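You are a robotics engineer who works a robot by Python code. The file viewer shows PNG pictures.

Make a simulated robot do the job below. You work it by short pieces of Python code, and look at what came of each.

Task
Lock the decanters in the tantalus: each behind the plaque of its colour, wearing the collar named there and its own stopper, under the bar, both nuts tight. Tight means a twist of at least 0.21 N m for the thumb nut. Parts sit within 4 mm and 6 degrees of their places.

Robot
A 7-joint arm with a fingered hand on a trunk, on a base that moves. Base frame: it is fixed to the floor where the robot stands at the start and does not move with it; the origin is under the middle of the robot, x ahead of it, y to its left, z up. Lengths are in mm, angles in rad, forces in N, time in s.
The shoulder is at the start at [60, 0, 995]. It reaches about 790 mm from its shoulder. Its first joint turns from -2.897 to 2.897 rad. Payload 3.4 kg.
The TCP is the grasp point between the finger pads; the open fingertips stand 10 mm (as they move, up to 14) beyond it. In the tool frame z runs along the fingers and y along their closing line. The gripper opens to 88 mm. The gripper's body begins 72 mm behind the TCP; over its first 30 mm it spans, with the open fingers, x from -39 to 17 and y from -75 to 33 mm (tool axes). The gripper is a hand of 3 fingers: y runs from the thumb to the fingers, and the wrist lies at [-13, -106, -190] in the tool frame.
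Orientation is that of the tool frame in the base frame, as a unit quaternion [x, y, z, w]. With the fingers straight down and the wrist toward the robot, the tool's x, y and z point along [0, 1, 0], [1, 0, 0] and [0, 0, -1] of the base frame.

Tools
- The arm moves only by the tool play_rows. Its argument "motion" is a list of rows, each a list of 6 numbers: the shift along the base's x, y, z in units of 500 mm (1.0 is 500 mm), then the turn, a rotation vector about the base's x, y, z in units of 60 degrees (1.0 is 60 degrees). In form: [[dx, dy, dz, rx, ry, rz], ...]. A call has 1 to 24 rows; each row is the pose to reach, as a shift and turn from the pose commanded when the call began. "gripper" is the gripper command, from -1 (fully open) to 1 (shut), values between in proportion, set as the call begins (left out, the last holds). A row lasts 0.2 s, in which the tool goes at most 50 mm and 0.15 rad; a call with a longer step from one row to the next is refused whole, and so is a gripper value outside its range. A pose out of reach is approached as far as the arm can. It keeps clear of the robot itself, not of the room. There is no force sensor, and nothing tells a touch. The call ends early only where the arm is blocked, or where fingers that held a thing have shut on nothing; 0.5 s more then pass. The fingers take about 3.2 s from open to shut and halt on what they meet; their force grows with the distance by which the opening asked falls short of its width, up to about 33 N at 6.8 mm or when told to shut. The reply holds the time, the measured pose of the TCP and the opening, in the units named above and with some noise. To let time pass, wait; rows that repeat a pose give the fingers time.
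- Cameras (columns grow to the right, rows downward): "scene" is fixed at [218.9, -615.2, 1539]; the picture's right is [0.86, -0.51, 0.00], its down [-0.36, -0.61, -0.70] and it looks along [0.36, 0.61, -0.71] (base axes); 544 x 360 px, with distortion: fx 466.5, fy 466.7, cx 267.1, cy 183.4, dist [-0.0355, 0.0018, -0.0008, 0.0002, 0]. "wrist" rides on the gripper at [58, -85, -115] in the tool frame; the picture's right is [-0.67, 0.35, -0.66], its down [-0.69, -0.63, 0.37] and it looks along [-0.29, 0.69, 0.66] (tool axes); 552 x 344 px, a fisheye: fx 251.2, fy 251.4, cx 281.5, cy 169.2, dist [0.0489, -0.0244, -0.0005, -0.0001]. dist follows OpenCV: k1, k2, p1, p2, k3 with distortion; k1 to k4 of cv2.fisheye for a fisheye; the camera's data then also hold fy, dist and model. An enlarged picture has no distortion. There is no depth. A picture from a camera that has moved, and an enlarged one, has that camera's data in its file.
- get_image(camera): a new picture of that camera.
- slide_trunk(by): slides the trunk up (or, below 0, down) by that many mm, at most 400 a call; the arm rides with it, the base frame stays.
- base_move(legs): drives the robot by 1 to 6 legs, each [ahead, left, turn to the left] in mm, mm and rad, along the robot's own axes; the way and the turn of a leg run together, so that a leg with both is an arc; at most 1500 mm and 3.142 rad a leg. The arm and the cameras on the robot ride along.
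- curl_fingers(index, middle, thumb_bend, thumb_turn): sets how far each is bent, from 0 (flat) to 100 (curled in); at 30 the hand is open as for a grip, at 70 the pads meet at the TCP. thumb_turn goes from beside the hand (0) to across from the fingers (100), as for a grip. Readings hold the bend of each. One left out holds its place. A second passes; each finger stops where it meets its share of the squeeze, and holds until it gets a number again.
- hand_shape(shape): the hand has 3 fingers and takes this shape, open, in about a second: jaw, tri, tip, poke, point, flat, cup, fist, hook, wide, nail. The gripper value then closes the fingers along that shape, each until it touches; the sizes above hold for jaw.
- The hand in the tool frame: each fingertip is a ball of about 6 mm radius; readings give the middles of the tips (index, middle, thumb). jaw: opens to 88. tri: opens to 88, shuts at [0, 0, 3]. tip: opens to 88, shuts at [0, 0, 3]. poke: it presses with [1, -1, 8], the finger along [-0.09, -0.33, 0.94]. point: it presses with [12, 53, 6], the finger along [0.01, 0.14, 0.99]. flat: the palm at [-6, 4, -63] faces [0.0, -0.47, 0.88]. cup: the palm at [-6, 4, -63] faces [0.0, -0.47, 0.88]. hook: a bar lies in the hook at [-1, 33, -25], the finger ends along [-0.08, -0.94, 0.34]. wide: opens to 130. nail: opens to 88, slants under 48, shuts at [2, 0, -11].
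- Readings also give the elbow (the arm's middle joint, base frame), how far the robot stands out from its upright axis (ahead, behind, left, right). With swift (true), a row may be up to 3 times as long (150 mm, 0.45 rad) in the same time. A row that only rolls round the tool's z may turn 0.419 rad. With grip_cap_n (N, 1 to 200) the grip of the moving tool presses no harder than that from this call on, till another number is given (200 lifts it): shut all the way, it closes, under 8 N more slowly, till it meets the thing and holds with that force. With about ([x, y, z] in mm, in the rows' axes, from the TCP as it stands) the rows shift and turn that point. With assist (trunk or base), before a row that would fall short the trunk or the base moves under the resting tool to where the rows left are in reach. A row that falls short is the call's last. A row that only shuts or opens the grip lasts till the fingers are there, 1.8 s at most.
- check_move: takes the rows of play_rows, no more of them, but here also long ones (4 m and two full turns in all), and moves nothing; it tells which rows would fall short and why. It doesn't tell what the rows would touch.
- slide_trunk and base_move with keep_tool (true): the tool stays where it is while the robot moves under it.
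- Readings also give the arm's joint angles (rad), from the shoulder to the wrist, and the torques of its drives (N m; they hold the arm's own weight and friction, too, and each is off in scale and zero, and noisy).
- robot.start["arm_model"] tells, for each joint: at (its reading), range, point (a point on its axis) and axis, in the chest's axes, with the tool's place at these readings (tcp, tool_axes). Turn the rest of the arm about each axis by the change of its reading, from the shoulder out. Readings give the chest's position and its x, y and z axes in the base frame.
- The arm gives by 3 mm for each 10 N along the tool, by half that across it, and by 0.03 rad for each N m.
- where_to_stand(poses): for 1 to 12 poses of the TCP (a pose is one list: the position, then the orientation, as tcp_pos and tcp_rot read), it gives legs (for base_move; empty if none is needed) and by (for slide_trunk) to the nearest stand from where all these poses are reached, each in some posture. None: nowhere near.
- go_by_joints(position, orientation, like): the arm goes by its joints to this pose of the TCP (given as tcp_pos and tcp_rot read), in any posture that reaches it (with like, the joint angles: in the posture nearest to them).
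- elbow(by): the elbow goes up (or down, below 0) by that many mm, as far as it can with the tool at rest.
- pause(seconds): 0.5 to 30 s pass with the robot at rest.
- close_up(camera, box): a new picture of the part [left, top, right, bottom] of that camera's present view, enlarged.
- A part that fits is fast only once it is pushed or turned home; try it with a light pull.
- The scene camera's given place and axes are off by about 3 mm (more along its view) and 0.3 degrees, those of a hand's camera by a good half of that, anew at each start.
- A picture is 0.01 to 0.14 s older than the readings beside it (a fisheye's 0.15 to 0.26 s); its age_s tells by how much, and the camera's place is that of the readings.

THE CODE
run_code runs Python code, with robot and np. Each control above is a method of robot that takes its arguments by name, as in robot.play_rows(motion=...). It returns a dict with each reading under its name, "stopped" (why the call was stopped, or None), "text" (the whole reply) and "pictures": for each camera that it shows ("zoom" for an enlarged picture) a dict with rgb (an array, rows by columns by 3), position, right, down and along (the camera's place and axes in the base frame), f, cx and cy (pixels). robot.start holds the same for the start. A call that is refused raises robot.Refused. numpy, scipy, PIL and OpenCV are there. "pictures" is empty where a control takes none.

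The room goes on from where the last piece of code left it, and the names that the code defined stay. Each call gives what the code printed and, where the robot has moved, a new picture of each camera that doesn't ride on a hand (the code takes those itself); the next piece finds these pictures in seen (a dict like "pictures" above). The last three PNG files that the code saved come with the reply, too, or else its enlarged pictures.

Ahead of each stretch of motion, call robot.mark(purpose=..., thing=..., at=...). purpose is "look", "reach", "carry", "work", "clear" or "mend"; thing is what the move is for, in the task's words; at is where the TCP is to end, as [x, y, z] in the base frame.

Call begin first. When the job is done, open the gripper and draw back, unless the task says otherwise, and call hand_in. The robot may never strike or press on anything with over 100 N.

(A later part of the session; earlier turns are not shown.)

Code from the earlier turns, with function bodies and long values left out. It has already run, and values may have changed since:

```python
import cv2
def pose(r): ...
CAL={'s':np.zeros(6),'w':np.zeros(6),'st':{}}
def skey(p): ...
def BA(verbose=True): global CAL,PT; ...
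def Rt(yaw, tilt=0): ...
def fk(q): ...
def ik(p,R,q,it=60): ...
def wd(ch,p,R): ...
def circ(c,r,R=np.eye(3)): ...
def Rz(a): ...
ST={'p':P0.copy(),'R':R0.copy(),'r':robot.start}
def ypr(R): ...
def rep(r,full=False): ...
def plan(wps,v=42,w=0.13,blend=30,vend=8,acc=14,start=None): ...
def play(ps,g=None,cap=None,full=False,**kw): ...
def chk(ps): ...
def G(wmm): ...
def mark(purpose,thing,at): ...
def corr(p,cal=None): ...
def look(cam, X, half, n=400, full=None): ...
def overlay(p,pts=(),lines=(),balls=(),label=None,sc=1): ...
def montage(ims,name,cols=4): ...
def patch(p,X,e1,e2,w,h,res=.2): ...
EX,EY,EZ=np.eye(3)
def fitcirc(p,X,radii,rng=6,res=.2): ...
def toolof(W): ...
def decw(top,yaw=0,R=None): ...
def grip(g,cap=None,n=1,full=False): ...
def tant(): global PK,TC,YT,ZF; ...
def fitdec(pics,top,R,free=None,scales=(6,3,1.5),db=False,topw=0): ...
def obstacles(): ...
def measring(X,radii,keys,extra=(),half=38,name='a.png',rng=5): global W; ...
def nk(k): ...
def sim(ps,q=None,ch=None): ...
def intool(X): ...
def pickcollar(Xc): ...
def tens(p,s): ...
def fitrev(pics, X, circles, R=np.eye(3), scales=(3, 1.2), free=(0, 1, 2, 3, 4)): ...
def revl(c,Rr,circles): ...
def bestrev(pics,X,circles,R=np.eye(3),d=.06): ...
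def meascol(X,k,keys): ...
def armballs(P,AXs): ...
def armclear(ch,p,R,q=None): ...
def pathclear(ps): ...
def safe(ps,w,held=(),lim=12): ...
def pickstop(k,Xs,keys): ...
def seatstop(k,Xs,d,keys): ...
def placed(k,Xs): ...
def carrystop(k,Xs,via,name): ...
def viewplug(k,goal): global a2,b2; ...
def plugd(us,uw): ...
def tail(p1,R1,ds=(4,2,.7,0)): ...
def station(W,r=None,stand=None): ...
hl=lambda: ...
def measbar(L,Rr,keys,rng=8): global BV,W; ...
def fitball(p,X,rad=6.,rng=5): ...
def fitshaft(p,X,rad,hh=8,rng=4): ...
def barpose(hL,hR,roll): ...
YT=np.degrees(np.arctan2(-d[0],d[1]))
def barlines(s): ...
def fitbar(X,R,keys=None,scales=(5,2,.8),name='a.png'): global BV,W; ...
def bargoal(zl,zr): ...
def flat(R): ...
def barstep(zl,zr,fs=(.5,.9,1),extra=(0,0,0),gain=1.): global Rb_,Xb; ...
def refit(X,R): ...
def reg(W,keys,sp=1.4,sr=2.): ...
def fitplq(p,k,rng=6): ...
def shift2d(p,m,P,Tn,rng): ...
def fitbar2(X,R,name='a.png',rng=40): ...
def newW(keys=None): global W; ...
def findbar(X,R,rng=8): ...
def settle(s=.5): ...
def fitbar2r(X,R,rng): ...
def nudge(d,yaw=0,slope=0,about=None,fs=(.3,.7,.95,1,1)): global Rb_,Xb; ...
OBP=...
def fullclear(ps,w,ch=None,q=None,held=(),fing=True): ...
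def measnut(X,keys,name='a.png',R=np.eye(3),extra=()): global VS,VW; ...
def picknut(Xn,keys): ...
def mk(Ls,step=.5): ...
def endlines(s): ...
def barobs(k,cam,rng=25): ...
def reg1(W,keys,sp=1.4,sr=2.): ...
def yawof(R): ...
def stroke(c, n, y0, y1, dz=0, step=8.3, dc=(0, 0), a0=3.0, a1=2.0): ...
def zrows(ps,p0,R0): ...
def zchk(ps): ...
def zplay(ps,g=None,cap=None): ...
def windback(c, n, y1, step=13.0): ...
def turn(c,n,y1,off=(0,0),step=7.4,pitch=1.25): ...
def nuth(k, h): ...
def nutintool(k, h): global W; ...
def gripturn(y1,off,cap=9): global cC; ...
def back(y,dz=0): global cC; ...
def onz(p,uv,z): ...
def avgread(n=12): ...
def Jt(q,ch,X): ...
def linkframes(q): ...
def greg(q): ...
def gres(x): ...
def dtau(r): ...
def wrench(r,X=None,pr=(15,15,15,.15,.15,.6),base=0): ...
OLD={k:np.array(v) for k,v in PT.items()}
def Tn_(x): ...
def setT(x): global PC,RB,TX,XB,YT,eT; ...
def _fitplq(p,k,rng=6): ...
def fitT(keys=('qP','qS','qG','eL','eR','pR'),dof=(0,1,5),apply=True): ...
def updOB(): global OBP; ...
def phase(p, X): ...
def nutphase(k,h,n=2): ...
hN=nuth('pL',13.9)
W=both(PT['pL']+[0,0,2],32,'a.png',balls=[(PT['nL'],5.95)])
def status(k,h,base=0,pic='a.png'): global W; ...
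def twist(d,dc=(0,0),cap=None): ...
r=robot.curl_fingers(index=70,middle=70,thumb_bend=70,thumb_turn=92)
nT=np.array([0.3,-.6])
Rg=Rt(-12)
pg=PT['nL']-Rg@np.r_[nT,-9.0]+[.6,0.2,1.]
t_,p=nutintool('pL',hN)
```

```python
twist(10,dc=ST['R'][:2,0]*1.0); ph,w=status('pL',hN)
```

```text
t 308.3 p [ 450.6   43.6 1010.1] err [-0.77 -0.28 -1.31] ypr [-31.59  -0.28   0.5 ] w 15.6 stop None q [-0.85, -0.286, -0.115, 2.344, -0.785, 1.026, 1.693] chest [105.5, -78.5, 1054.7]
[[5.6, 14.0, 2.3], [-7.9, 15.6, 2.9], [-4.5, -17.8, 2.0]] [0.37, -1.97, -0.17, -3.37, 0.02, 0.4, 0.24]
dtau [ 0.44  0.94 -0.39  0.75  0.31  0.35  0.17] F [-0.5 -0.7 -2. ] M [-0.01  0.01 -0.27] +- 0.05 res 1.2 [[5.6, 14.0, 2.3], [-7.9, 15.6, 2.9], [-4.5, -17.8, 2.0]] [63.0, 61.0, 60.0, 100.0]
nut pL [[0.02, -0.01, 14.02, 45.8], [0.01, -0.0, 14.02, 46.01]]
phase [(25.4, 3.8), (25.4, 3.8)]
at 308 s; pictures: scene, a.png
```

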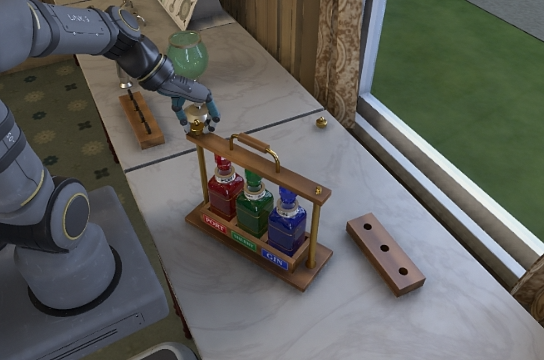

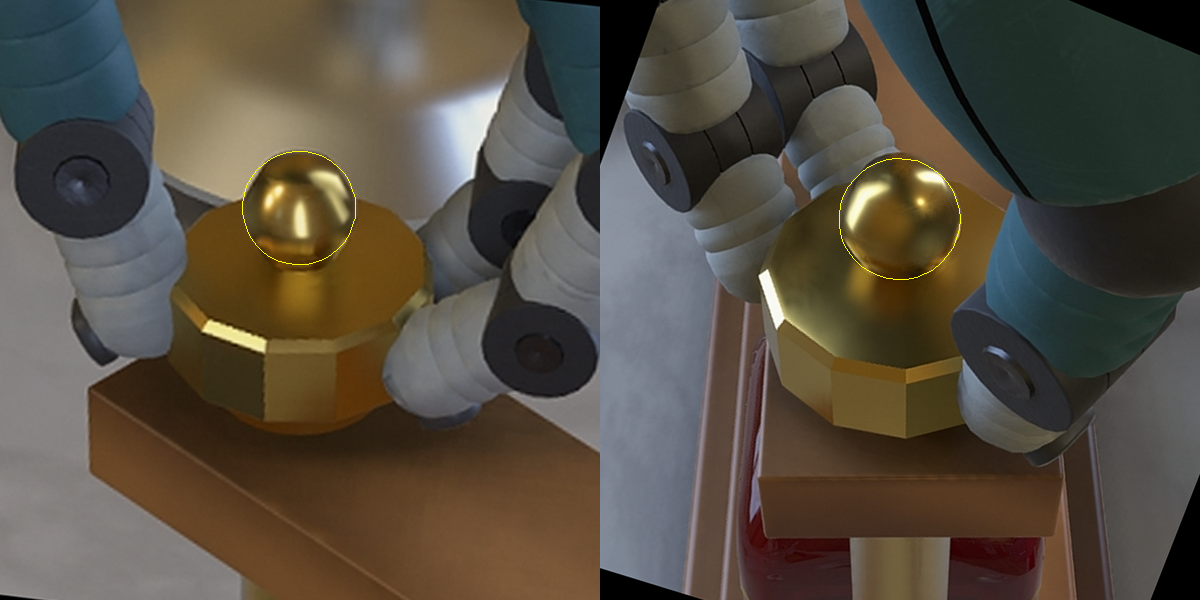

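```python
twist(10,dc=ST['R'][:2,0]*.2); ph,w=status('pL',hN)
```

```text
t 309.7 p [ 450.2   42.8 1009.7] err [-1.17 -1.2  -1.71] ypr [-41.33  -0.14   0.31] w 15.5 stop None q [-0.836, -0.215, -0.087, 2.283, -0.749, 1.124, 1.826] chest [105.2, -78.8, 1054.7]
[[8.0, 13.6, 2.9], [-9.3, 14.7, 4.0], [-2.3, -17.5, 1.7]] [0.31, -2.15, 0.16, -3.74, 0.09, 0.04, 0.4]
dtau [ 0.38  1.21  0.03  0.31  0.39 -0.05  0.33] F [ 0.7  1.  -2.7] M [-0.03  0.   -0.4 ] +- 0.05 res 2.1 [[8.0, 13.6, 2.9], [-9.3, 14.7, 4.0], [-2.3, -17.5, 1.7]] [63.0, 62.0, 60.0, 100.0]
nut pL [[0.04, -0.02, 13.98, 43.92], [0.05, -0.02, 13.98, 43.66]]
phase [(15.3, 2.3), (16.4, 2.4)]
at 310 s; pictures: scene, a.png
```

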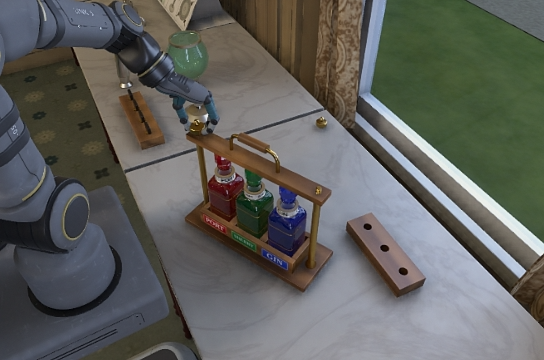

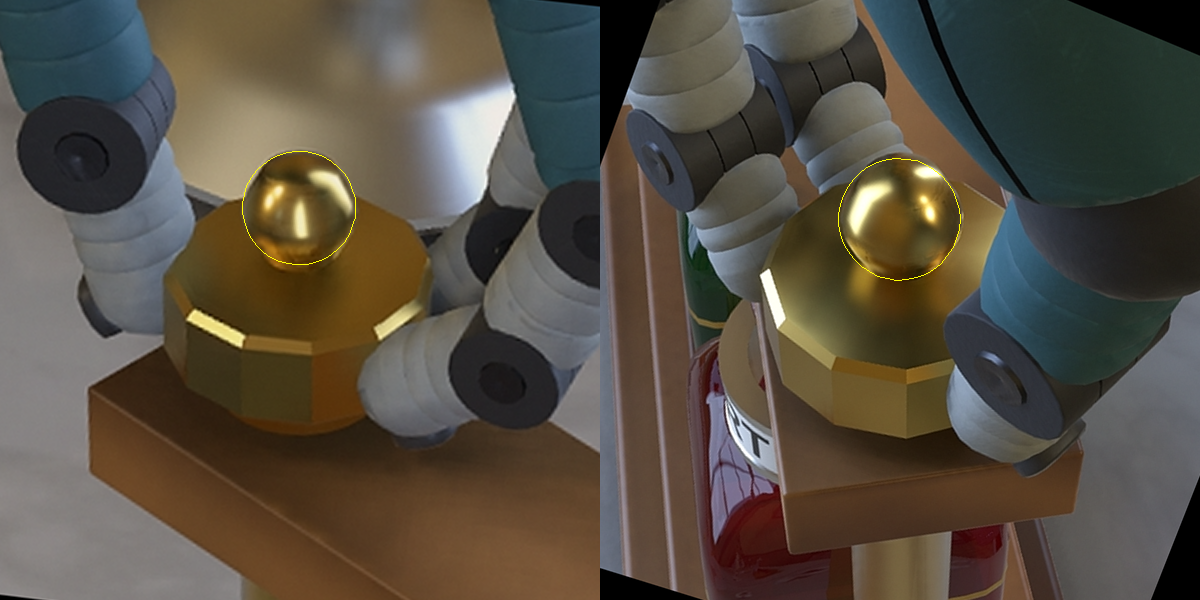

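```python
S1=robot.get_image(camera='scene')['pictures']['scene']
for z in (820,840,860): print(z,[onz(S1,uv,z).round() for uv in ((112,187),(168,313),(160,322))])
print('table edge',[onz(S1,uv,780.3).round() for uv in ((124,172),(194,358))])
for ch in ((150,-80,1055),(160,-80,1055),(170,-85,1055),(180,-90,1055),(190,-95,1055)):
    ch=np.array(ch,float)
    print(ch,[round(wd(ch,PT['n2']-[0,0,10],Rt(y))) for y in (0,15,30)],[round(wd(ch,PT['pR']+[0,0,5],Rt(y))) for y in (150,90,0,-20,-90,-180)])
X2=PT['n2']; print(phase(look('scene',X2-[0,0,12],32,600),X2))
print(ST['r']['stands out'],ST['r']['robot x, y, heading'])
overlay(S1,sc=2).save('a.png')
```

```text
820 [array([286., 176., 820.]), array([ 277., -171.,  820.]), array([ 259., -180.,  820.])]
840 [array([284., 155., 840.]), array([ 275., -183.,  840.]), array([ 258., -192.,  840.])]
860 [array([282., 133., 860.]), array([ 273., -195.,  860.]), array([ 256., -204.,  860.])]
table edge [array([329., 255., 780.]), array([ 286., -247.,  780.])]
[ 150.  -80. 1055.] [570, 566, 570] [491, 444, 307, 295, 362, 484]
[ 160.  -80. 1055.] [561, 556, 561] [482, 436, 299, 287, 353, 475]
[ 170.  -85. 1055.] [554, 549, 553] [472, 426, 289, 277, 344, 464]
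[ 180.  -90. 1055.] [547, 542, 546] [461, 415, 280, 268, 334, 454]
[ 190.  -95. 1055.] [540, 535, 538] [451, 405, 270, 259, 326, 444]
(0.0, 2.3)
[384.0, 259.0, 277.0, 277.0] [107.3, -76.8, 0.004]
at 310 s; pictures: a.png
```

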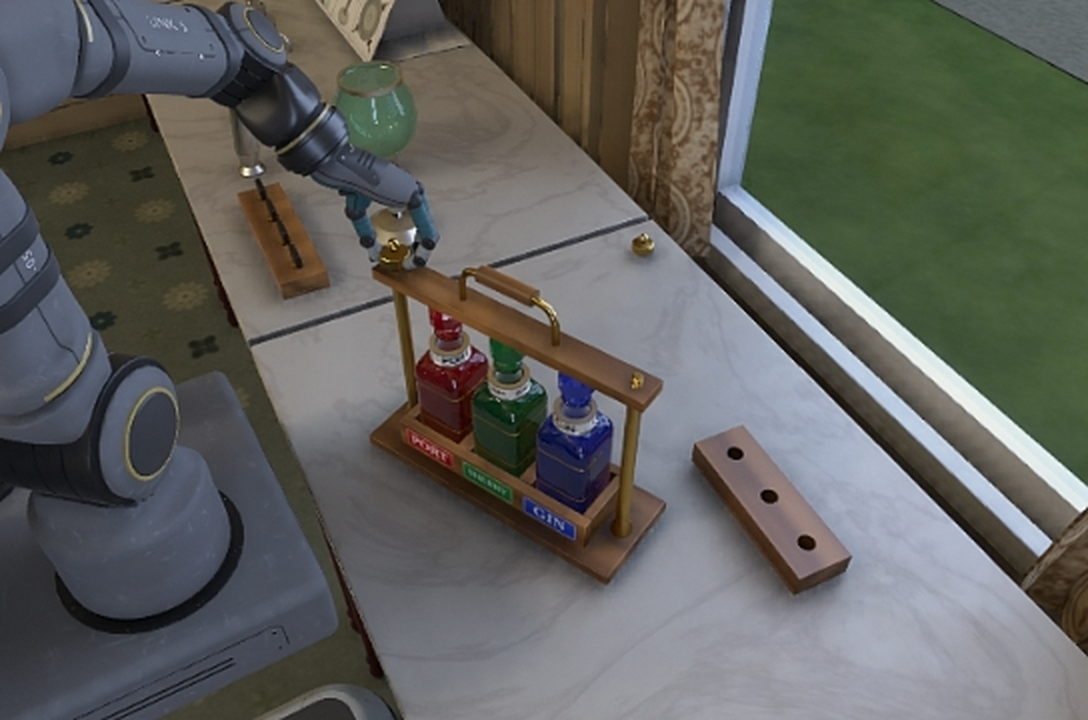

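```python
O_=np.array([o[0] for o in OBP]);Rr_=np.array([o[1] for o in OBP])
def aclear(q,ch):
    _,_,P,AXs=fk(q); B=armballs(P+ch,AXs); C=np.array([b[0] for b in B]); r=np.array([b[1] for b in B])
    D=np.linalg.norm(C[:,None]-O_,axis=2)-Rr_-r[:,None]; i,j=np.unravel_index(D.argmin(),D.shape); return round(D.min()),C[i].round(),O_[j].round(),(P[3]+ch).round()
for ch in ((170,-87,1055),(190,-90,1055),(190,-90,1085),(190,-90,1110),(210,-90,1085),(210,-90,1110),(230,-90,1110)):
    ch=np.array(ch,float)
    q,e,P=ik(PT['n2']-[0,0,10]-ch,Rt(15),np.array([-.4,1.2,0,.8,0,1.2,0.]),60)
    print(ch,round(wd(ch,PT['n2']-[0,0,10],Rt(15))),round(wd(ch,PT['pR']+[0,0,5],Rt(-20))),q.round(2),round(e,1),aclear(q,ch))
print(wd(np.array([106,-78,1055]),OLD['pL']+[0,0,5],Rt(15)))
```

```text
[ 170.  -87. 1055.] 550 277 [-0.44  1.25 -0.11  0.84 -0.02  0.42  0.2 ] 0.0 (29, array([ 465.,   20., 1105.]), array([ 450.,   42., 1019.]), array([ 465.,   20., 1105.]))
[ 190.  -90. 1055.] 533 260 [-0.48  1.16 -0.13  1.02 -0.02  0.34  0.23] 0.0 (53, array([ 476.,   23., 1128.]), array([ 450.,   42., 1019.]), array([ 476.,   23., 1128.]))
[ 190.  -90. 1085.] 538 245 [-0.48  1.24 -0.13  0.97 -0.02  0.3   0.24] 0.0 (63, array([ 481.,   25., 1138.]), array([ 450.,   42., 1019.]), array([ 481.,   25., 1138.]))
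[ 190.  -90. 1110.] 543 234 [-0.48  1.31 -0.14  0.91 -0.02  0.28  0.24] 0.0 (69, array([ 484.,   27., 1143.]), array([ 450.,   42., 1019.]), array([ 484.,   27., 1143.]))
[ 210.  -90. 1085.] 520 229 [-0.52  1.16 -0.16  1.13 -0.02  0.23  0.26] 0.0 (85, array([ 492.,   31., 1158.]), array([ 491.,  -51., 1035.]), array([ 492.,   31., 1158.]))
[ 210.  -90. 1110.] 525 217 [-0.52  1.23 -0.16  1.08 -0.01  0.2   0.27] 0.0 (91, array([ 496.,   34., 1164.]), array([ 491.,  -51., 1035.]), array([ 496.,   34., 1164.]))
[ 230.  -90. 1110.] 508 201 [-0.57  1.17 -0.19  1.22 -0.    0.13  0.29] 0.0 (110, array([ 507.,   40., 1181.]), array([ 491.,  -51., 1035.]), array([ 507.,   40., 1181.]))
262.8372928502102
at 310 s; pictures: none, as the robot has not moved
```

```python
pA=np.array([715,168,1020.]); Rg=Rt(15)
ps=plan([(ST['p']+[0,0,62],Rt(-38)),(np.array([560,90,1075.]),Rt(-15)),(pA,Rg)],v=40,acc=12,blend=[22,50],vend=8)
t=chk(ps); print(len(ps),t); fc=fullclear(ps,50); print(fc.T); assert 'short' not in t
mark('clear','thumb nut',ST['p']+[0,0,62]); grip(G(50),cap=20); print(ST['r']['fingertips']); assert ST['r']['width']>44
nutphase('pL',hN)
mark('reach','thumb nut',PT['n2']-[0,0,10.5]); play(ps); print(ST['r']['elbow'])
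x=fitT(keys=('qP','qS','qG','eL','eR'),apply=False); nuth('pL',hN); PHL=nutphase('pL',hN)
ims=[]
for k in 'rgb':
    top=PK[k]*[1,1,0]+[0,0,945.2]; v=look('scene',top-[0,0,70],85,500); t,Rr=fitdec([v],PT[k+'P'],Rz(YT),free=[0,1,5]); print(k,Rz(YT).T@(t-top))
    ims.append(overlay(v,lines=decw(t,R=Rr)))
montage(ims,'a.png')
```

```text
12 every row is in reach
[[104. 125. 148. 146. 148. 152. 158. 168. 184. 192. 187. 185.]
 [ 11.  26.  45.  54.  75. 100. 128. 154. 178. 195. 205. 209.]]
t 311.1 p [ 451.7   42.9 1008.4] err [ 0.33 -1.1  -3.01] ypr [-41.95  -0.09   0.21] w 49.9 stop None q [-0.836, -0.208, -0.087, 2.278, -0.745, 1.131, 1.836] chest [105.4, -78.5, 1054.7]
[[3.9, 31.1, 4.9], [-9.5, 30.7, 4.5], [0.1, -32.2, 3.0]]
phase [(16.0, 3.5), (16.0, 3.6)]
t 314.5 p [ 716.8  166.9 1018.1] err [ 1.8 -1.1 -1.9] ypr [15.11 -0.11  0.23] w 50.6 stop None q [-0.469, 0.654, -0.073, 1.136, -0.075, 0.712, 0.206] chest [106.8, -77.3, 1054.5]
[331.6, 1.6, 1241.5]
T [-3.06 14.54  0.    0.    0.    9.27] [('qP', 1.0, [-0.02, -0.01]), ('qS', 1.0, [-0.14, 0.03]), ('qG', 1.0, [-0.18, 0.11]), ('eL', 29.8, [0.05, -0.06]), ('eR', 55.7, [0.45, -0.16])]
nut pL [[0.05, -0.02, 14.13, 51.83], [0.05, -0.02, 14.13, 51.78]]
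phase [(15.9, 4.1), (15.9, 4.1)]
top [474.28  -9.96 945.2 ] bottom [474.28  -9.96 797.2 ] ypr [23.74  0.    0.  ] score 40.0 [0. 0. 0.]
r [ 1.15 -1.53  0.  ]
top [501.47 -76.02 945.2 ] bottom [501.47 -76.02 797.2 ] ypr [22.74  0.    0.  ] score 38.1 [0. 0. 0.]
g [-0.62  1.14  0.  ]
top [ 532.53 -143.17  945.2 ] bottom [ 532.53 -143.17  797.2 ] ypr [23.82  0.    0.  ] score 52.4 [0. 0. 0.]
b [0.7  1.25 0.  ]
at 315 s; pictures: scene, a.png
```

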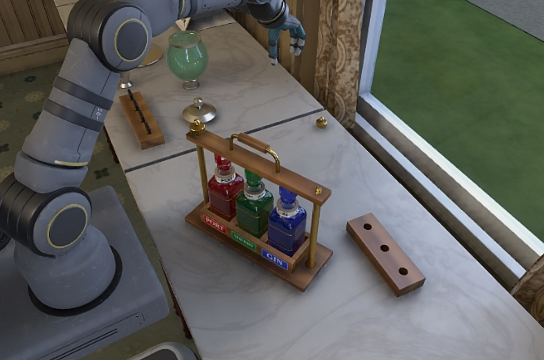

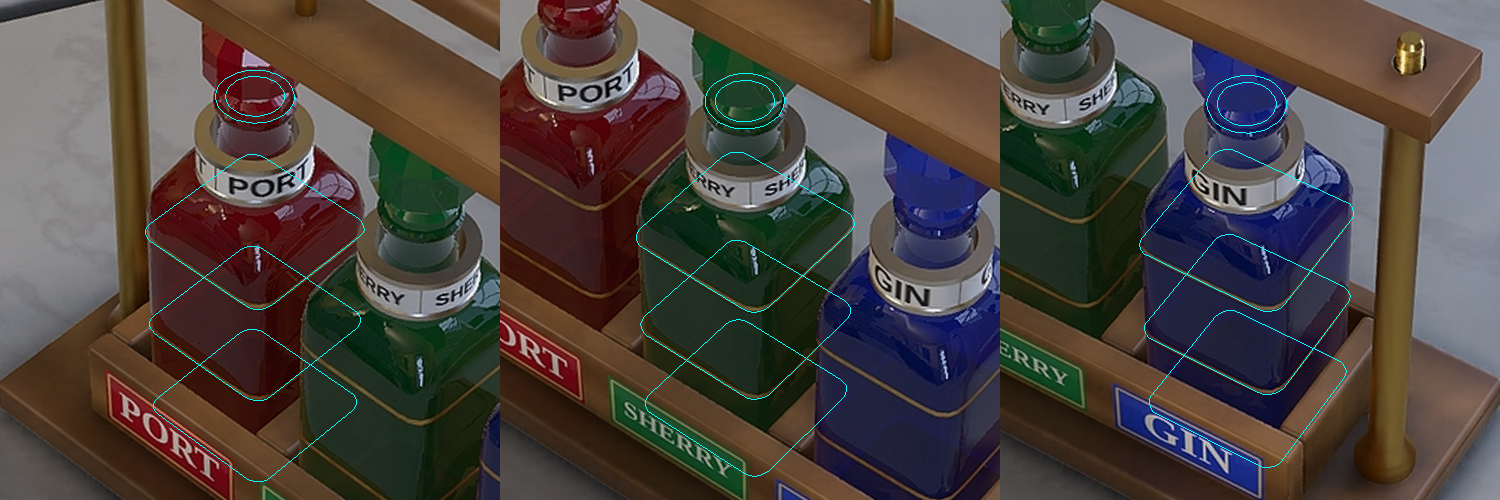

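```python
mark('reach','thumb nut',PT['n2']-[0,0,10.5])
b0=np.array(ST['r']['robot x, y, heading']); e0=np.array(ST['r']['tcp_pos'])-ST['p']
r=robot.base_move(legs=[[84,-20,0]]); b1=np.array(r['robot x, y, heading']); print(b0,b1,r['stopped'])
D=Rz(np.degrees(b1[2]-b0[2])); ST['p']=np.r_[b1[:2],0]+D@(ST['p']-np.r_[b0[:2],0]); ST['R']=D@ST['R']; rep(r); print(r['elbow'],r['chest axes'])
assert not r['stopped']
pg=PT['n2']-Rt(15)@[-1.8,-.6,-10.5]; ps=plan([(pg+[-8,0,115],Rt(15))],v=35,acc=12,vend=8)
ps2=plan([(pg,Rt(15))],start=ps[-1]); t=chk(ps+ps2); print(t,fullclear(ps+ps2,50).T); assert 'short' not in t and fullclear(ps,50).min()>50
play(ps); print(ST['r']['elbow'],fullclear(ps2,50).T,sim(ps2)[-1].round(2))
```

```text
[107.3 -76.8   0. ] [194.3 -95.2   0. ] None
t 315.9 p [ 800.3  146.3 1017.5] err [-2.43 -1.48 -2.5 ] ypr [14.95  0.05  0.25] w 50.6 stop None q [-0.471, 0.651, -0.073, 1.14, -0.077, 0.714, 0.208] chest [190.6, -98.1, 1055.5]
[416.9, -17.0, 1241.1] [[1.0, -0.002, -0.0002], [0.002, 1.0, -0.0009], [0.0002, 0.0009, 1.0]]
every row is in reach [[154. 146. 133. 119. 110. 106. 101.  92.  77.  62.  53.  50.]
 [257. 251. 245. 240. 238. 237. 235. 231. 227. 226. 227. 228.]]
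t 317.5 p [822.8 163.5 906.2] err [-2.1  -1.02 -0.7 ] ypr [14.86  0.07  0.09] w 50.6 stop None q [-0.489, 0.899, -0.087, 1.094, -0.089, 0.517, 0.258] chest [190.5, -97.9, 1055.5]
[450.2, 3.2, 1190.8] [[101.  92.  77.  63.  53.  50.]
 [235. 231. 227. 226. 227. 228.]] [  -0.49    1.18   -0.11    0.98   -0.09    0.35    0.29    0.    477.13   17.38 1123.97]
at 318 s; pictures: scene
```

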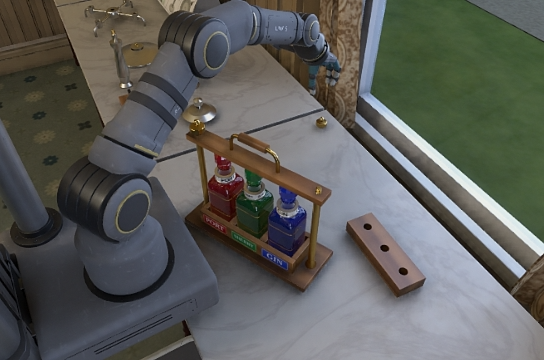

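```python
print([onz(S1,uv,780.3).round() for uv in ((326,110),(355,130),(300,85),(420,195))])
Xn=measnut(PT['n2'],['n2']); print(phase(VS,Xn),phase(VW,Xn))
overlay(W,sc=2,pts=[onz(S1,uv,780.3) for uv in ((326,110),(355,130),(300,85),(420,195))]).save('b.png')
```

```text
[array([885., 213., 780.]), array([899., 103., 780.]), array([892., 353., 780.]), array([ 880., -157.,  780.])]
reg ['n2'] [ 0.46 -0.42  0.3 ] [-0.43 -0.56 -0.12] 0.1 tool-cmd [-1.93 -1.25 -0.63]
ball [832.79 162.63 802.32] [0.0, 0.0] [53, 63] in tool [ -3.65   9.27 103.94]
(29.6, 2.5) (29.7, 3.0)
at 318 s; pictures: a.png, b.png
```

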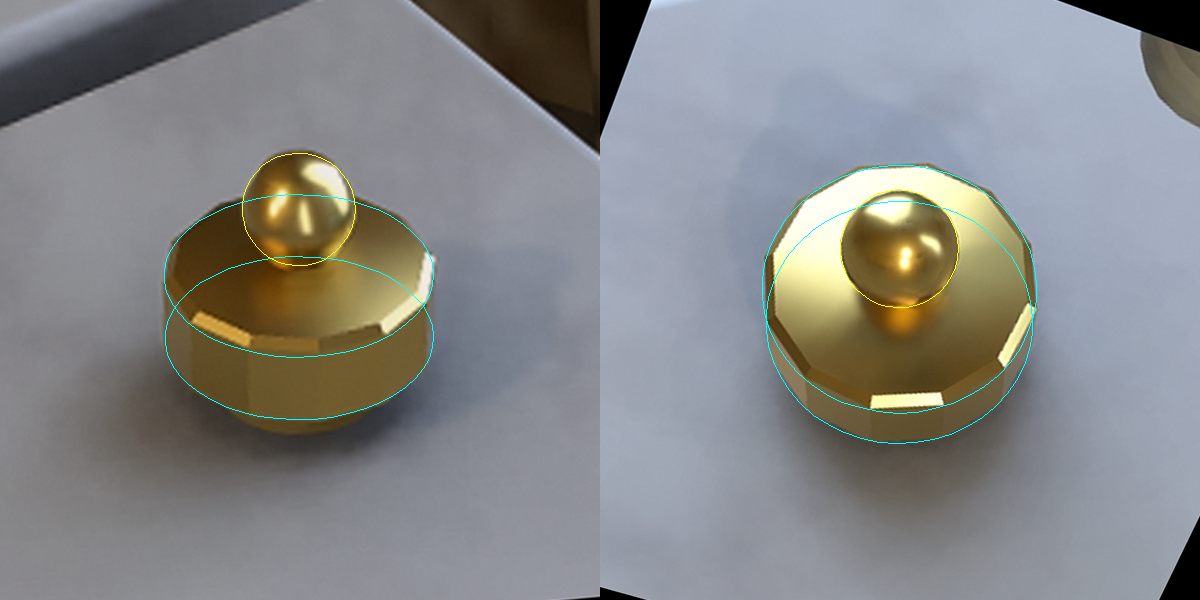

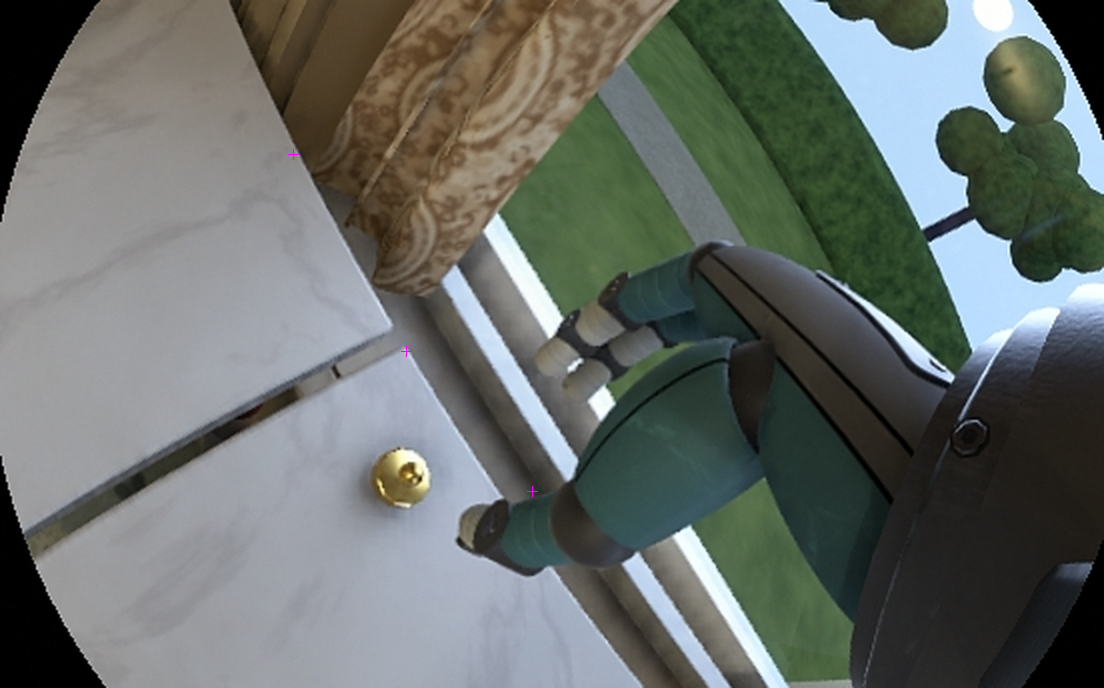

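```python
tgt=ST['p']+ST['R']@(intool(Xn)-[-1.5,-.3,-9.9])
mark('reach','thumb nut',tgt)
play(plan([(tgt+[0,0,50],None),(tgt+[0,0,16],None)],v=30,acc=12,vend=5)); print(ST['r']['elbow'],aclear(np.array(ST['r']['joint angles']),np.array(ST['r']['chest position'])))
assert aclear(np.array(ST['r']['joint angles']),np.array(ST['r']['chest position']))[0]>35
e=np.array(ST['r']['tcp_pos'])-ST['p']; assert np.linalg.norm(e-[-1.9,-1.2,-.6])<3.5
play(plan([(tgt+[0,0,.5],None)],v=10,acc=6,vend=1.)+[(tgt+[0,0,.4],ST['R'])])
Xn=measnut(Xn,['n2'],name='b.png'); d=intool(Xn); print(ST['r']['elbow'])
if -2.7<d[0]<-.3 and abs(d[1]+.3)<1.8 and -11.<d[2]<-9.0:
    r=grip(1,cap=9); print(r['fingertips']); p_,R_=toolof(W); cst=CAL['st'][skey(W)].copy(); Xn=measnut(Xn,['none'])
```

```text
t 319.1 p [832.3 164.4 807.5] err [-2.4  -0.52 -1.56] ypr [14.95  0.05  0.25] w 50.6 stop None q [-0.483, 1.134, -0.098, 1.002, -0.089, 0.372, 0.283] chest [190.5, -97.9, 1055.5]
[473.7, 12.5, 1135.7] (58, array([ 475.,   15., 1135.]), array([ 491.,  -51., 1035.]), array([ 475.,   15., 1135.]))
t 320.2 p [833.  164.4 792. ] err [-1.7  -0.52 -1.46] ypr [14.86 -0.02  0.16] w 50.6 stop None q [-0.483, 1.176, -0.101, 0.981, -0.089, 0.353, 0.288] chest [190.5, -97.9, 1055.5]
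reg ['n2'] [-0.21 -0.93  0.09] [-0.41  0.04 -0.39] 0.2 tool-cmd [-2.23 -0.94 -1.43]
ball [832.85 162.74 802.19] [0.1, 0.1] [54, 55] in tool [ -1.23   0.07 -10.17]
[479.1, 11.5, 1123.5]
t 322.0 p [832.3 164.4 791.5] err [-2.4  -0.52 -1.96] ypr [14.95  0.07  0.09] w 21.4 stop None q [-0.485, 1.176, -0.101, 0.981, -0.089, 0.351, 0.288] chest [190.5, -97.9, 1055.5]
[[5.2, 14.8, 3.2], [-10.0, 14.4, 3.0], [-0.2, -19.7, 1.3]]
reg [] [0. 0. 0.] [0. 0. 0.] 0.0 tool-cmd [-2.48  0.02 -2.06]
ball [831.29 162.63 802.35] [0.1, 0.1] [49, 51] in tool [ -1.91  -1.47 -10.96]
at 322 s; pictures: scene, b.png, a.png
```

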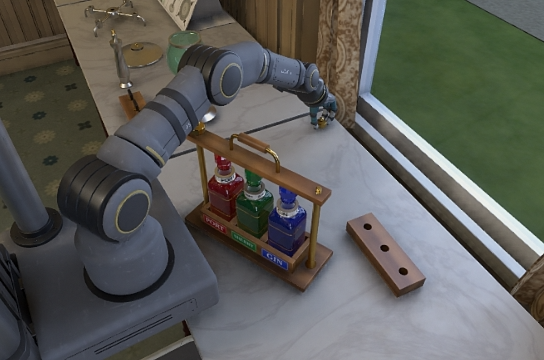

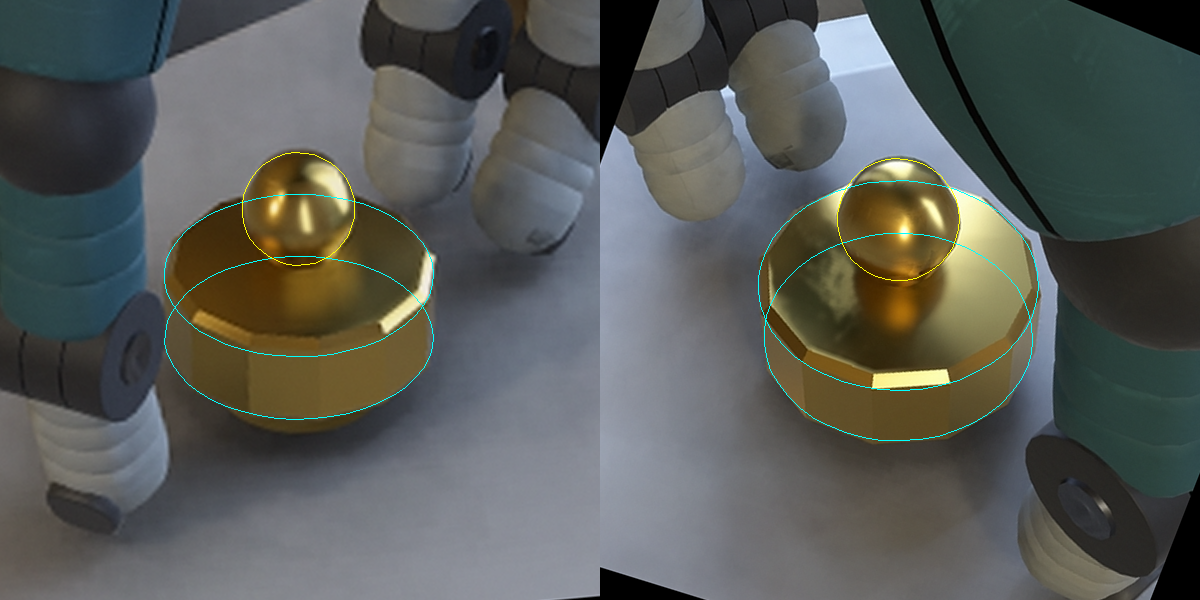

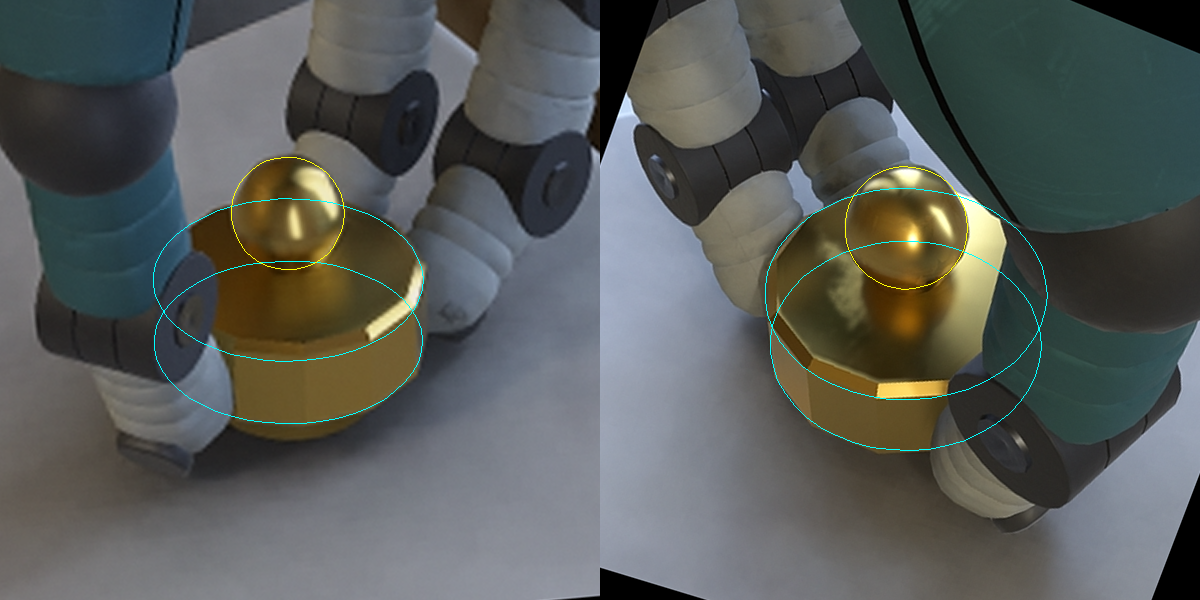

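```python
BALLS=['nL']; PT['nL']=PT['pL']+[0,0,14.1]
nT=np.array([-1.8,-.8]); y0=130; cR=np.r_[PT['pR'][:2]+[1.,0],1027]
pg=cR-Rt(y0)@np.r_[nT,0]
wps=[(ST['p']+[-6,0,90],Rt(15)),(np.array([770,90,1000.]),Rt(38)),(np.array([610,-160,1065.]),Rt(112)),(pg+[0,0,28],Rt(y0)),(pg,Rt(y0))]
ps=plan(wps,v=40,acc=10,blend=[35,70,40,12],vend=2); print(len(ps),chk(ps)); print(fullclear(ps,22,held=[[-2,0,3,15]]).T)
for y1 in (-170,-185):
    st=stroke(cR-[0,0,14],nT,y0,y1); print(y1,zchk(ps[1::2]+[ps[-1]]+st[3::4]+[st[-1]]))
print(sim(ps+st)[::4].round(2)); print(fullclear(ps+st,22,fing=False)[len(ps):].min(0))
# right stud, scene camera
v=look('scene',PT['pR']-[0,0,4],16,600); print(fitcirc(v,PT['pR'],[2.6],1.5),fitcirc(v,PT['pR'],[3.05],1.5),PT['pR'])
overlay(v,lines=[circ(PT['pR'],2.7,np.eye(3)),circ(PT['pR']-[0,0,9.1],4,np.eye(3)),circ(PT['pR']-[0,0,2],4,np.eye(3))]).save('a.png')
```

```text
23 every row is in reach
[[ 54.  64.  79. 101. 125. 149. 164. 170. 173. 175. 174. 168. 166. 166. 168. 167. 167. 165. 159. 153. 137. 126. 124.]
 [229. 228. 230. 230. 218. 207. 200. 180. 158. 139. 124. 114. 114. 122. 111.  93.  78.  61.  43.  32.  15.   4.   2.]]
-170 every row is in reach
-185 every row is in reach
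[[  -0.49    1.15   -0.1     0.98   -0.09    0.37    0.29    0.    475.85   16.38 1129.63]
 [  -0.35    0.78    0.06    1.25   -0.07    0.47    0.03    0.    446.11  -25.82 1216.43]
 [   0.3     0.47    0.58    1.52    0.23    0.71   -0.85    0.    395.08 -123.42 1274.07]
 [   0.71    0.43    0.75    1.54    0.37    1.18   -1.52    0.    366.6  -166.96 1281.44]
 [   0.94    0.48    0.83    1.43    0.23    1.66   -2.01    0.    354.76 -197.21 1275.83]
 [   1.21    0.49    1.03    1.58    0.      1.8    -2.4     0.    327.25 -217.3  1277.07]
 [   1.34    0.57    1.16    1.67   -0.03    1.67   -2.24    0.    316.44 -240.12 1266.79]
 [   1.64    0.43    1.26    1.85    0.2     1.39   -1.97    0.    276.15 -216.9  1288.61]
 [   2.06   -0.13    1.36    2.08    0.8     1.3    -2.      0.    293.14  -90.76 1314.95]
 [   1.75   -0.49    0.96    2.3     1.13    1.18   -1.73    0.    298.12   -0.36 1295.05]
 [   1.63   -0.79    0.9     2.44    1.23    0.99   -1.19    0.    287.6    70.79 1253.68]
 [   1.59   -1.04    0.99    2.44    1.04    0.88   -0.39    0.    283.21  115.89 1204.78]
 [   1.64   -1.11    1.13    2.29    0.66    0.97    0.48    0.    297.57  125.56 1185.58]
 [   1.8    -1.03    1.3     2.06    0.38    1.23    1.18    0.    332.62  107.35 1197.88]
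 [   2.05   -0.93    1.5     1.83    0.3     1.55    1.71    0.    377.32   70.8  1212.62]
 [   2.32   -0.88    1.65    1.66    0.37    1.84    2.17    0.    414.4    28.01 1218.56]]
[68. 56.]
(array([ 554.93, -195.71, 1005.35]), 2.928445339202881) (array([ 555.05, -195.5 , 1005.35]), 3.1495590209960938) [ 554.95 -195.71 1005.35]
at 322 s; pictures: scene, a.png
```

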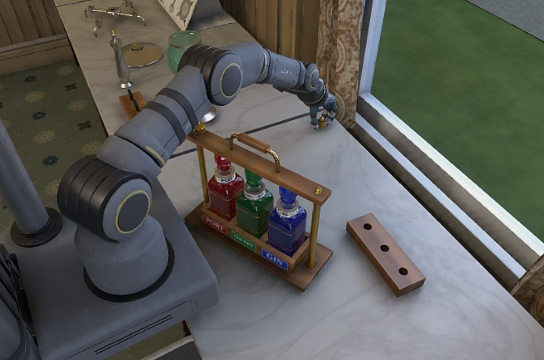

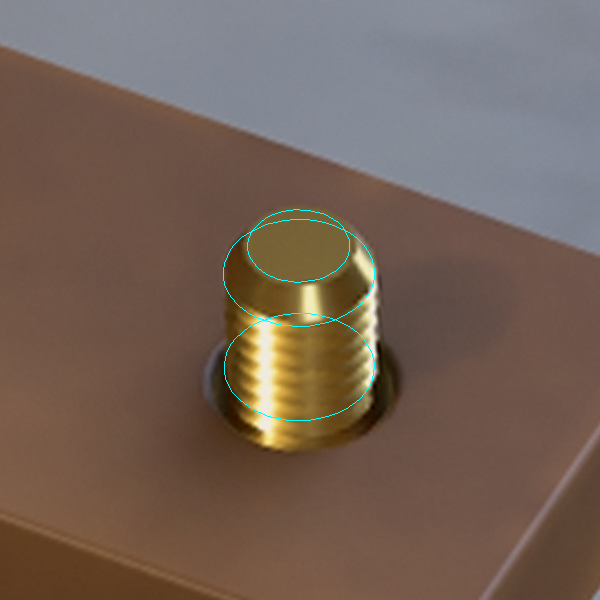

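```python
mark('carry','thumb nut',pg); play(ps+[ps[-1]]); ST['yaw']=130; print(ST['r']['fingertips'],ST['r']['elbow'])
KR=['eR','wR','nL','wL']
p_,R_=pose(ST['r']); Xn=measnut(p_+R_@[-1.8,-.8,-10.7],KR,extra=[circ(PT['pR'],2.7,np.eye(3))]); print(Xn-PT['pR'],ypr(toolof(W)[1]))
overlay(W,sc=2,pts=[PT[k] for k in ('nL','pR')]).save('b.png')
```

```text
t 327.7 p [ 554.5 -197.2 1022.6] err [ 0.44 -0.94 -4.4 ] ypr [129.99   0.1    0.4 ] w 20.5 stop None q [1.037, 0.422, 0.78, 1.606, 0.075, 1.763, -2.498] chest [189.6, -98.5, 1055.8]
[[5.2, 14.8, 3.2], [-9.2, 15.2, 3.8], [-0.8, -20.1, 2.3]] [338.7, -196.4, 1283.7]
reg ['eR', 'nL'] [-0.38 -0.26  0.7 ] [1.37 0.81 4.51] 1.2 tool-cmd [-0.65 -0.84 -3.73]
ball [ 556.58 -196.5  1034.75] [0.3, 0.3] [52, 51] in tool [ -2.72  -1.59 -11.51]
[ 1.63 -0.78 29.4 ] [130.25   0.01   0.49]
at 328 s; pictures: scene, a.png, b.png
```

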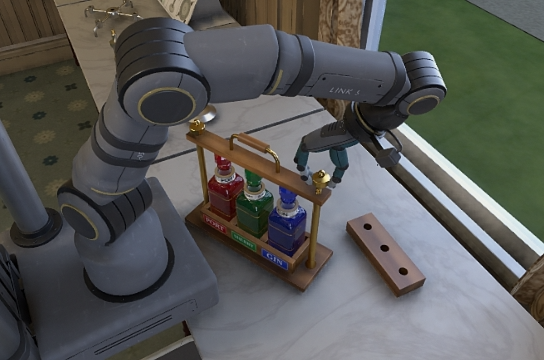

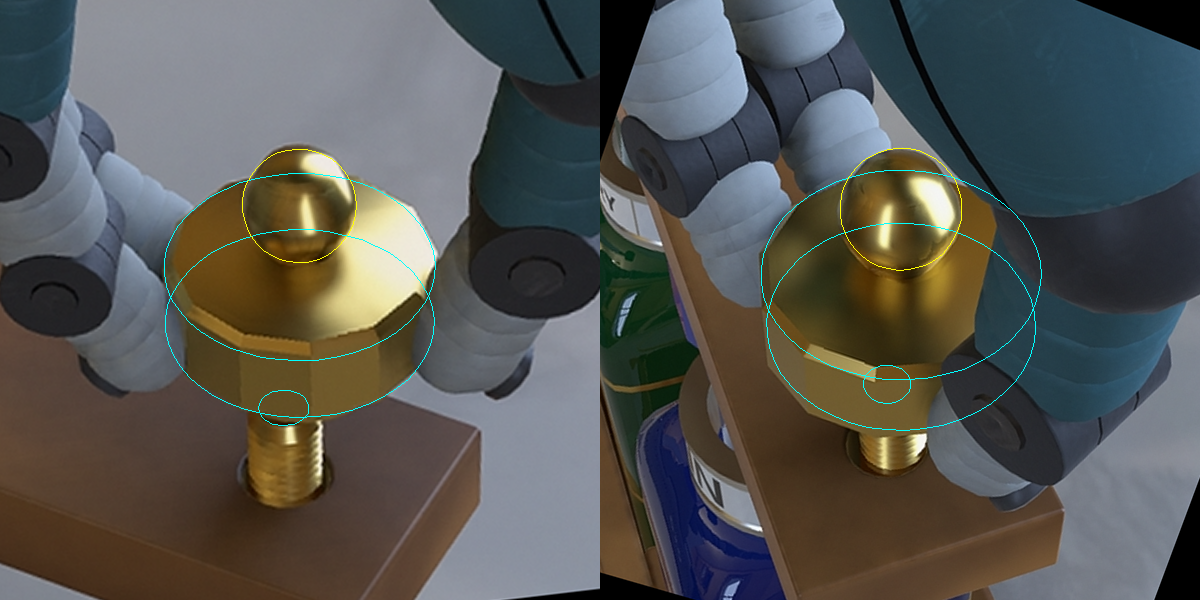

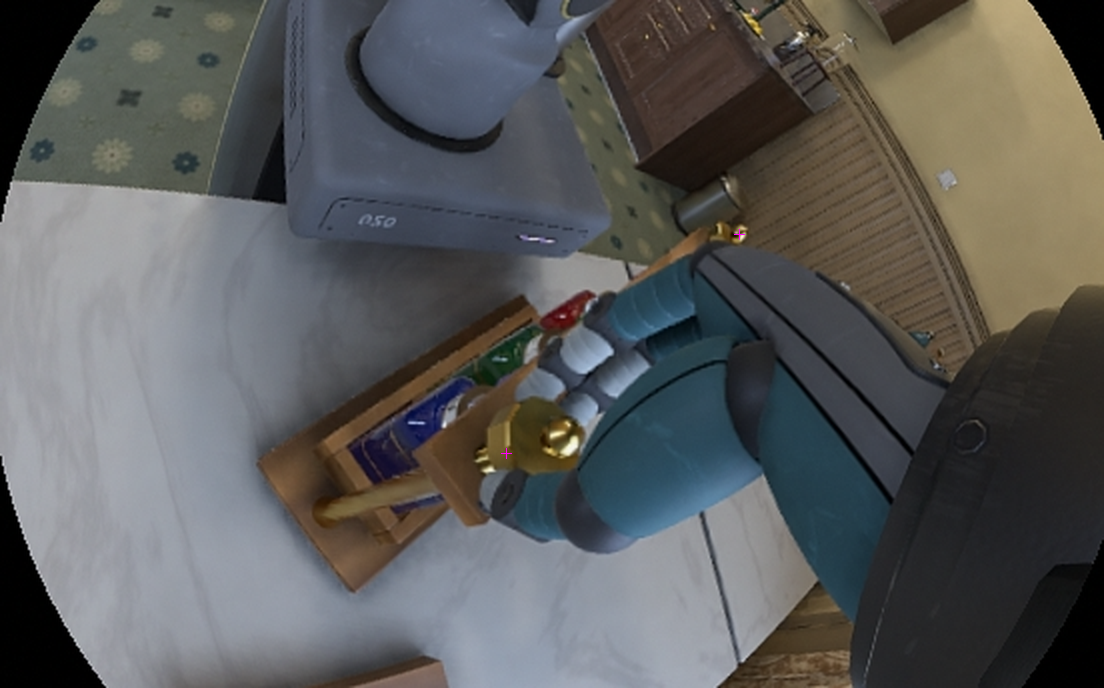

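```python
def studoff(Xn):
    A_=[];b=[]
    for p in (VS,VW):
        q=corr(p); Y,_=fitball(p,Xn,5.95,3); X0=PT['pR']-[0,0,8.5]; e=q['right']
        I=cv2.GaussianBlur(patch(p,X0,e,EZ,16.1,2.5,.1),(0,0),1.5).mean(0); g=np.linalg.norm(np.gradient(I,axis=0),axis=1); x=(np.arange(len(g))-(len(g)-1)/2)*.1
        cs=np.arange(-1.6,1.6,.05); s=[np.sqrt(np.interp(c-4.05,x,g)*np.interp(c+4.05,x,g)) for c in cs]; c=cs[np.argmax(s)]
        A_.append(e[:2]); b.append((Y-X0)@e-c); print('stud',round(c,2),'nut',round(b[-1],2))
    return np.linalg.solve(A_,b)
print(studoff(Xn))
tgt=ST['p']+[-1.15,.9,-5.3]
mark('carry','thumb nut',tgt); play(plan([(tgt,None)],v=3,acc=2,vend=.3)+[(tgt,ST['R'])])
Xn=measnut(Xn+[-1.1,.9,-5.3],KR,extra=[circ(PT['pR']-[0,0,9],4.1,np.eye(3))]); print(Xn-PT['pR'],studoff(Xn),wrench(ST['r'])[0].round(2))
```

```text
stud 0.05 nut 1.47
stud 0.55 nut 0.89
[ 0.97 -1.12]
t 328.8 p [ 551.6 -196.8 1019.6] err [-1.31 -1.44 -2.1 ] ypr [129.88   0.1    0.4 ] w 20.5 stop None q [1.042, 0.417, 0.778, 1.625, 0.075, 1.749, -2.505] chest [189.5, -98.5, 1055.8]
reg ['eR', 'nL'] [0.68 0.37 0.1 ] [-0.21 -1.73  3.34] 0.9 tool-cmd [-0.87 -0.98 -2.02]
ball [ 555.06 -195.08 1030.03] [0.0, 0.0] [50, 49] in tool [ -3.04  -1.01 -10.37]
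stud 0.05 nut -0.49
stud -0.45 nut 0.65
[ 0.11  0.63 24.68] [0.56 1.45] [ 0.08  0.21  0.37 -0.04  0.01  0.03]
at 329 s; pictures: scene, a.png
```

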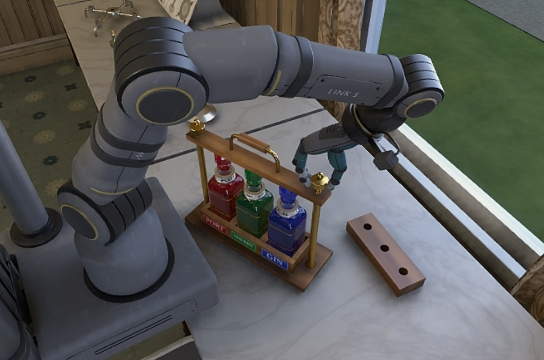

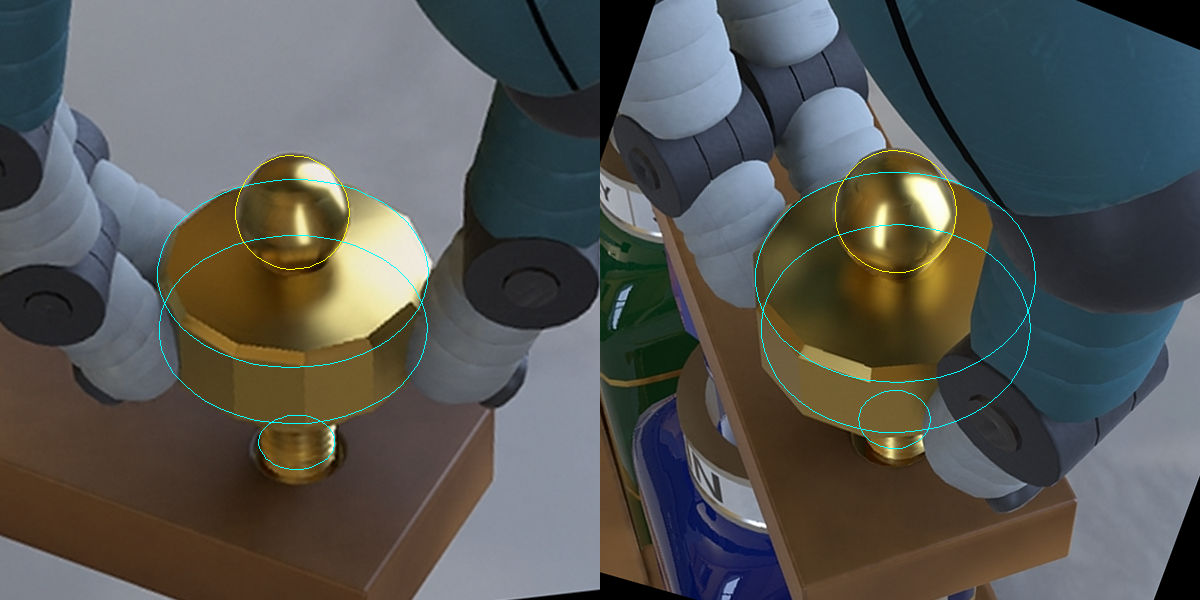

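```python
tgt=ST['p']+[.2,-.25,-7.6]
mark('carry','thumb nut',tgt); play(plan([(tgt,None)],v=1.8,acc=1.2,vend=.3)+[(tgt,ST['R'])])
Xn=measnut(PT['pR']+[0,0,17.8],KR); print(Xn-PT['pR'],wrench(ST['r'])[0].round(2),ST['r']['fingertips']); hR=nuth('pR',17.8); nutphase('pR',hR)
```

```text
t 330.3 p [ 552.2 -197.8 1012.3] err [-0.91 -2.19 -1.8 ] ypr [129.99   0.1    0.4 ] w 20.4 stop None q [1.04, 0.426, 0.775, 1.639, 0.07, 1.728, -2.506] chest [189.8, -98.5, 1055.8]
reg ['eR', 'nL'] [0.7  0.92 0.39] [-0.15 -1.72  3.12] 1.0 tool-cmd [-1.03 -0.53 -1.98]
ball [ 555.45 -195.09 1022.53] [0.1, 0.1] [51, 49] in tool [ -3.17  -1.41 -10.43]
[ 0.49  0.62 17.18] [-1.28  0.04  0.27 -0.01 -0.02 -0.01] [[5.2, 14.8, 3.2], [-9.2, 15.2, 3.8], [0.0, -19.4, 2.3]]
nut pR [[-0.03, 0.03, 18.09, 51.11], [-0.03, 0.03, 18.09, 51.29]]
phase [(23.9, 3.7), (23.9, 3.6)]
at 330 s; pictures: scene, a.png
```

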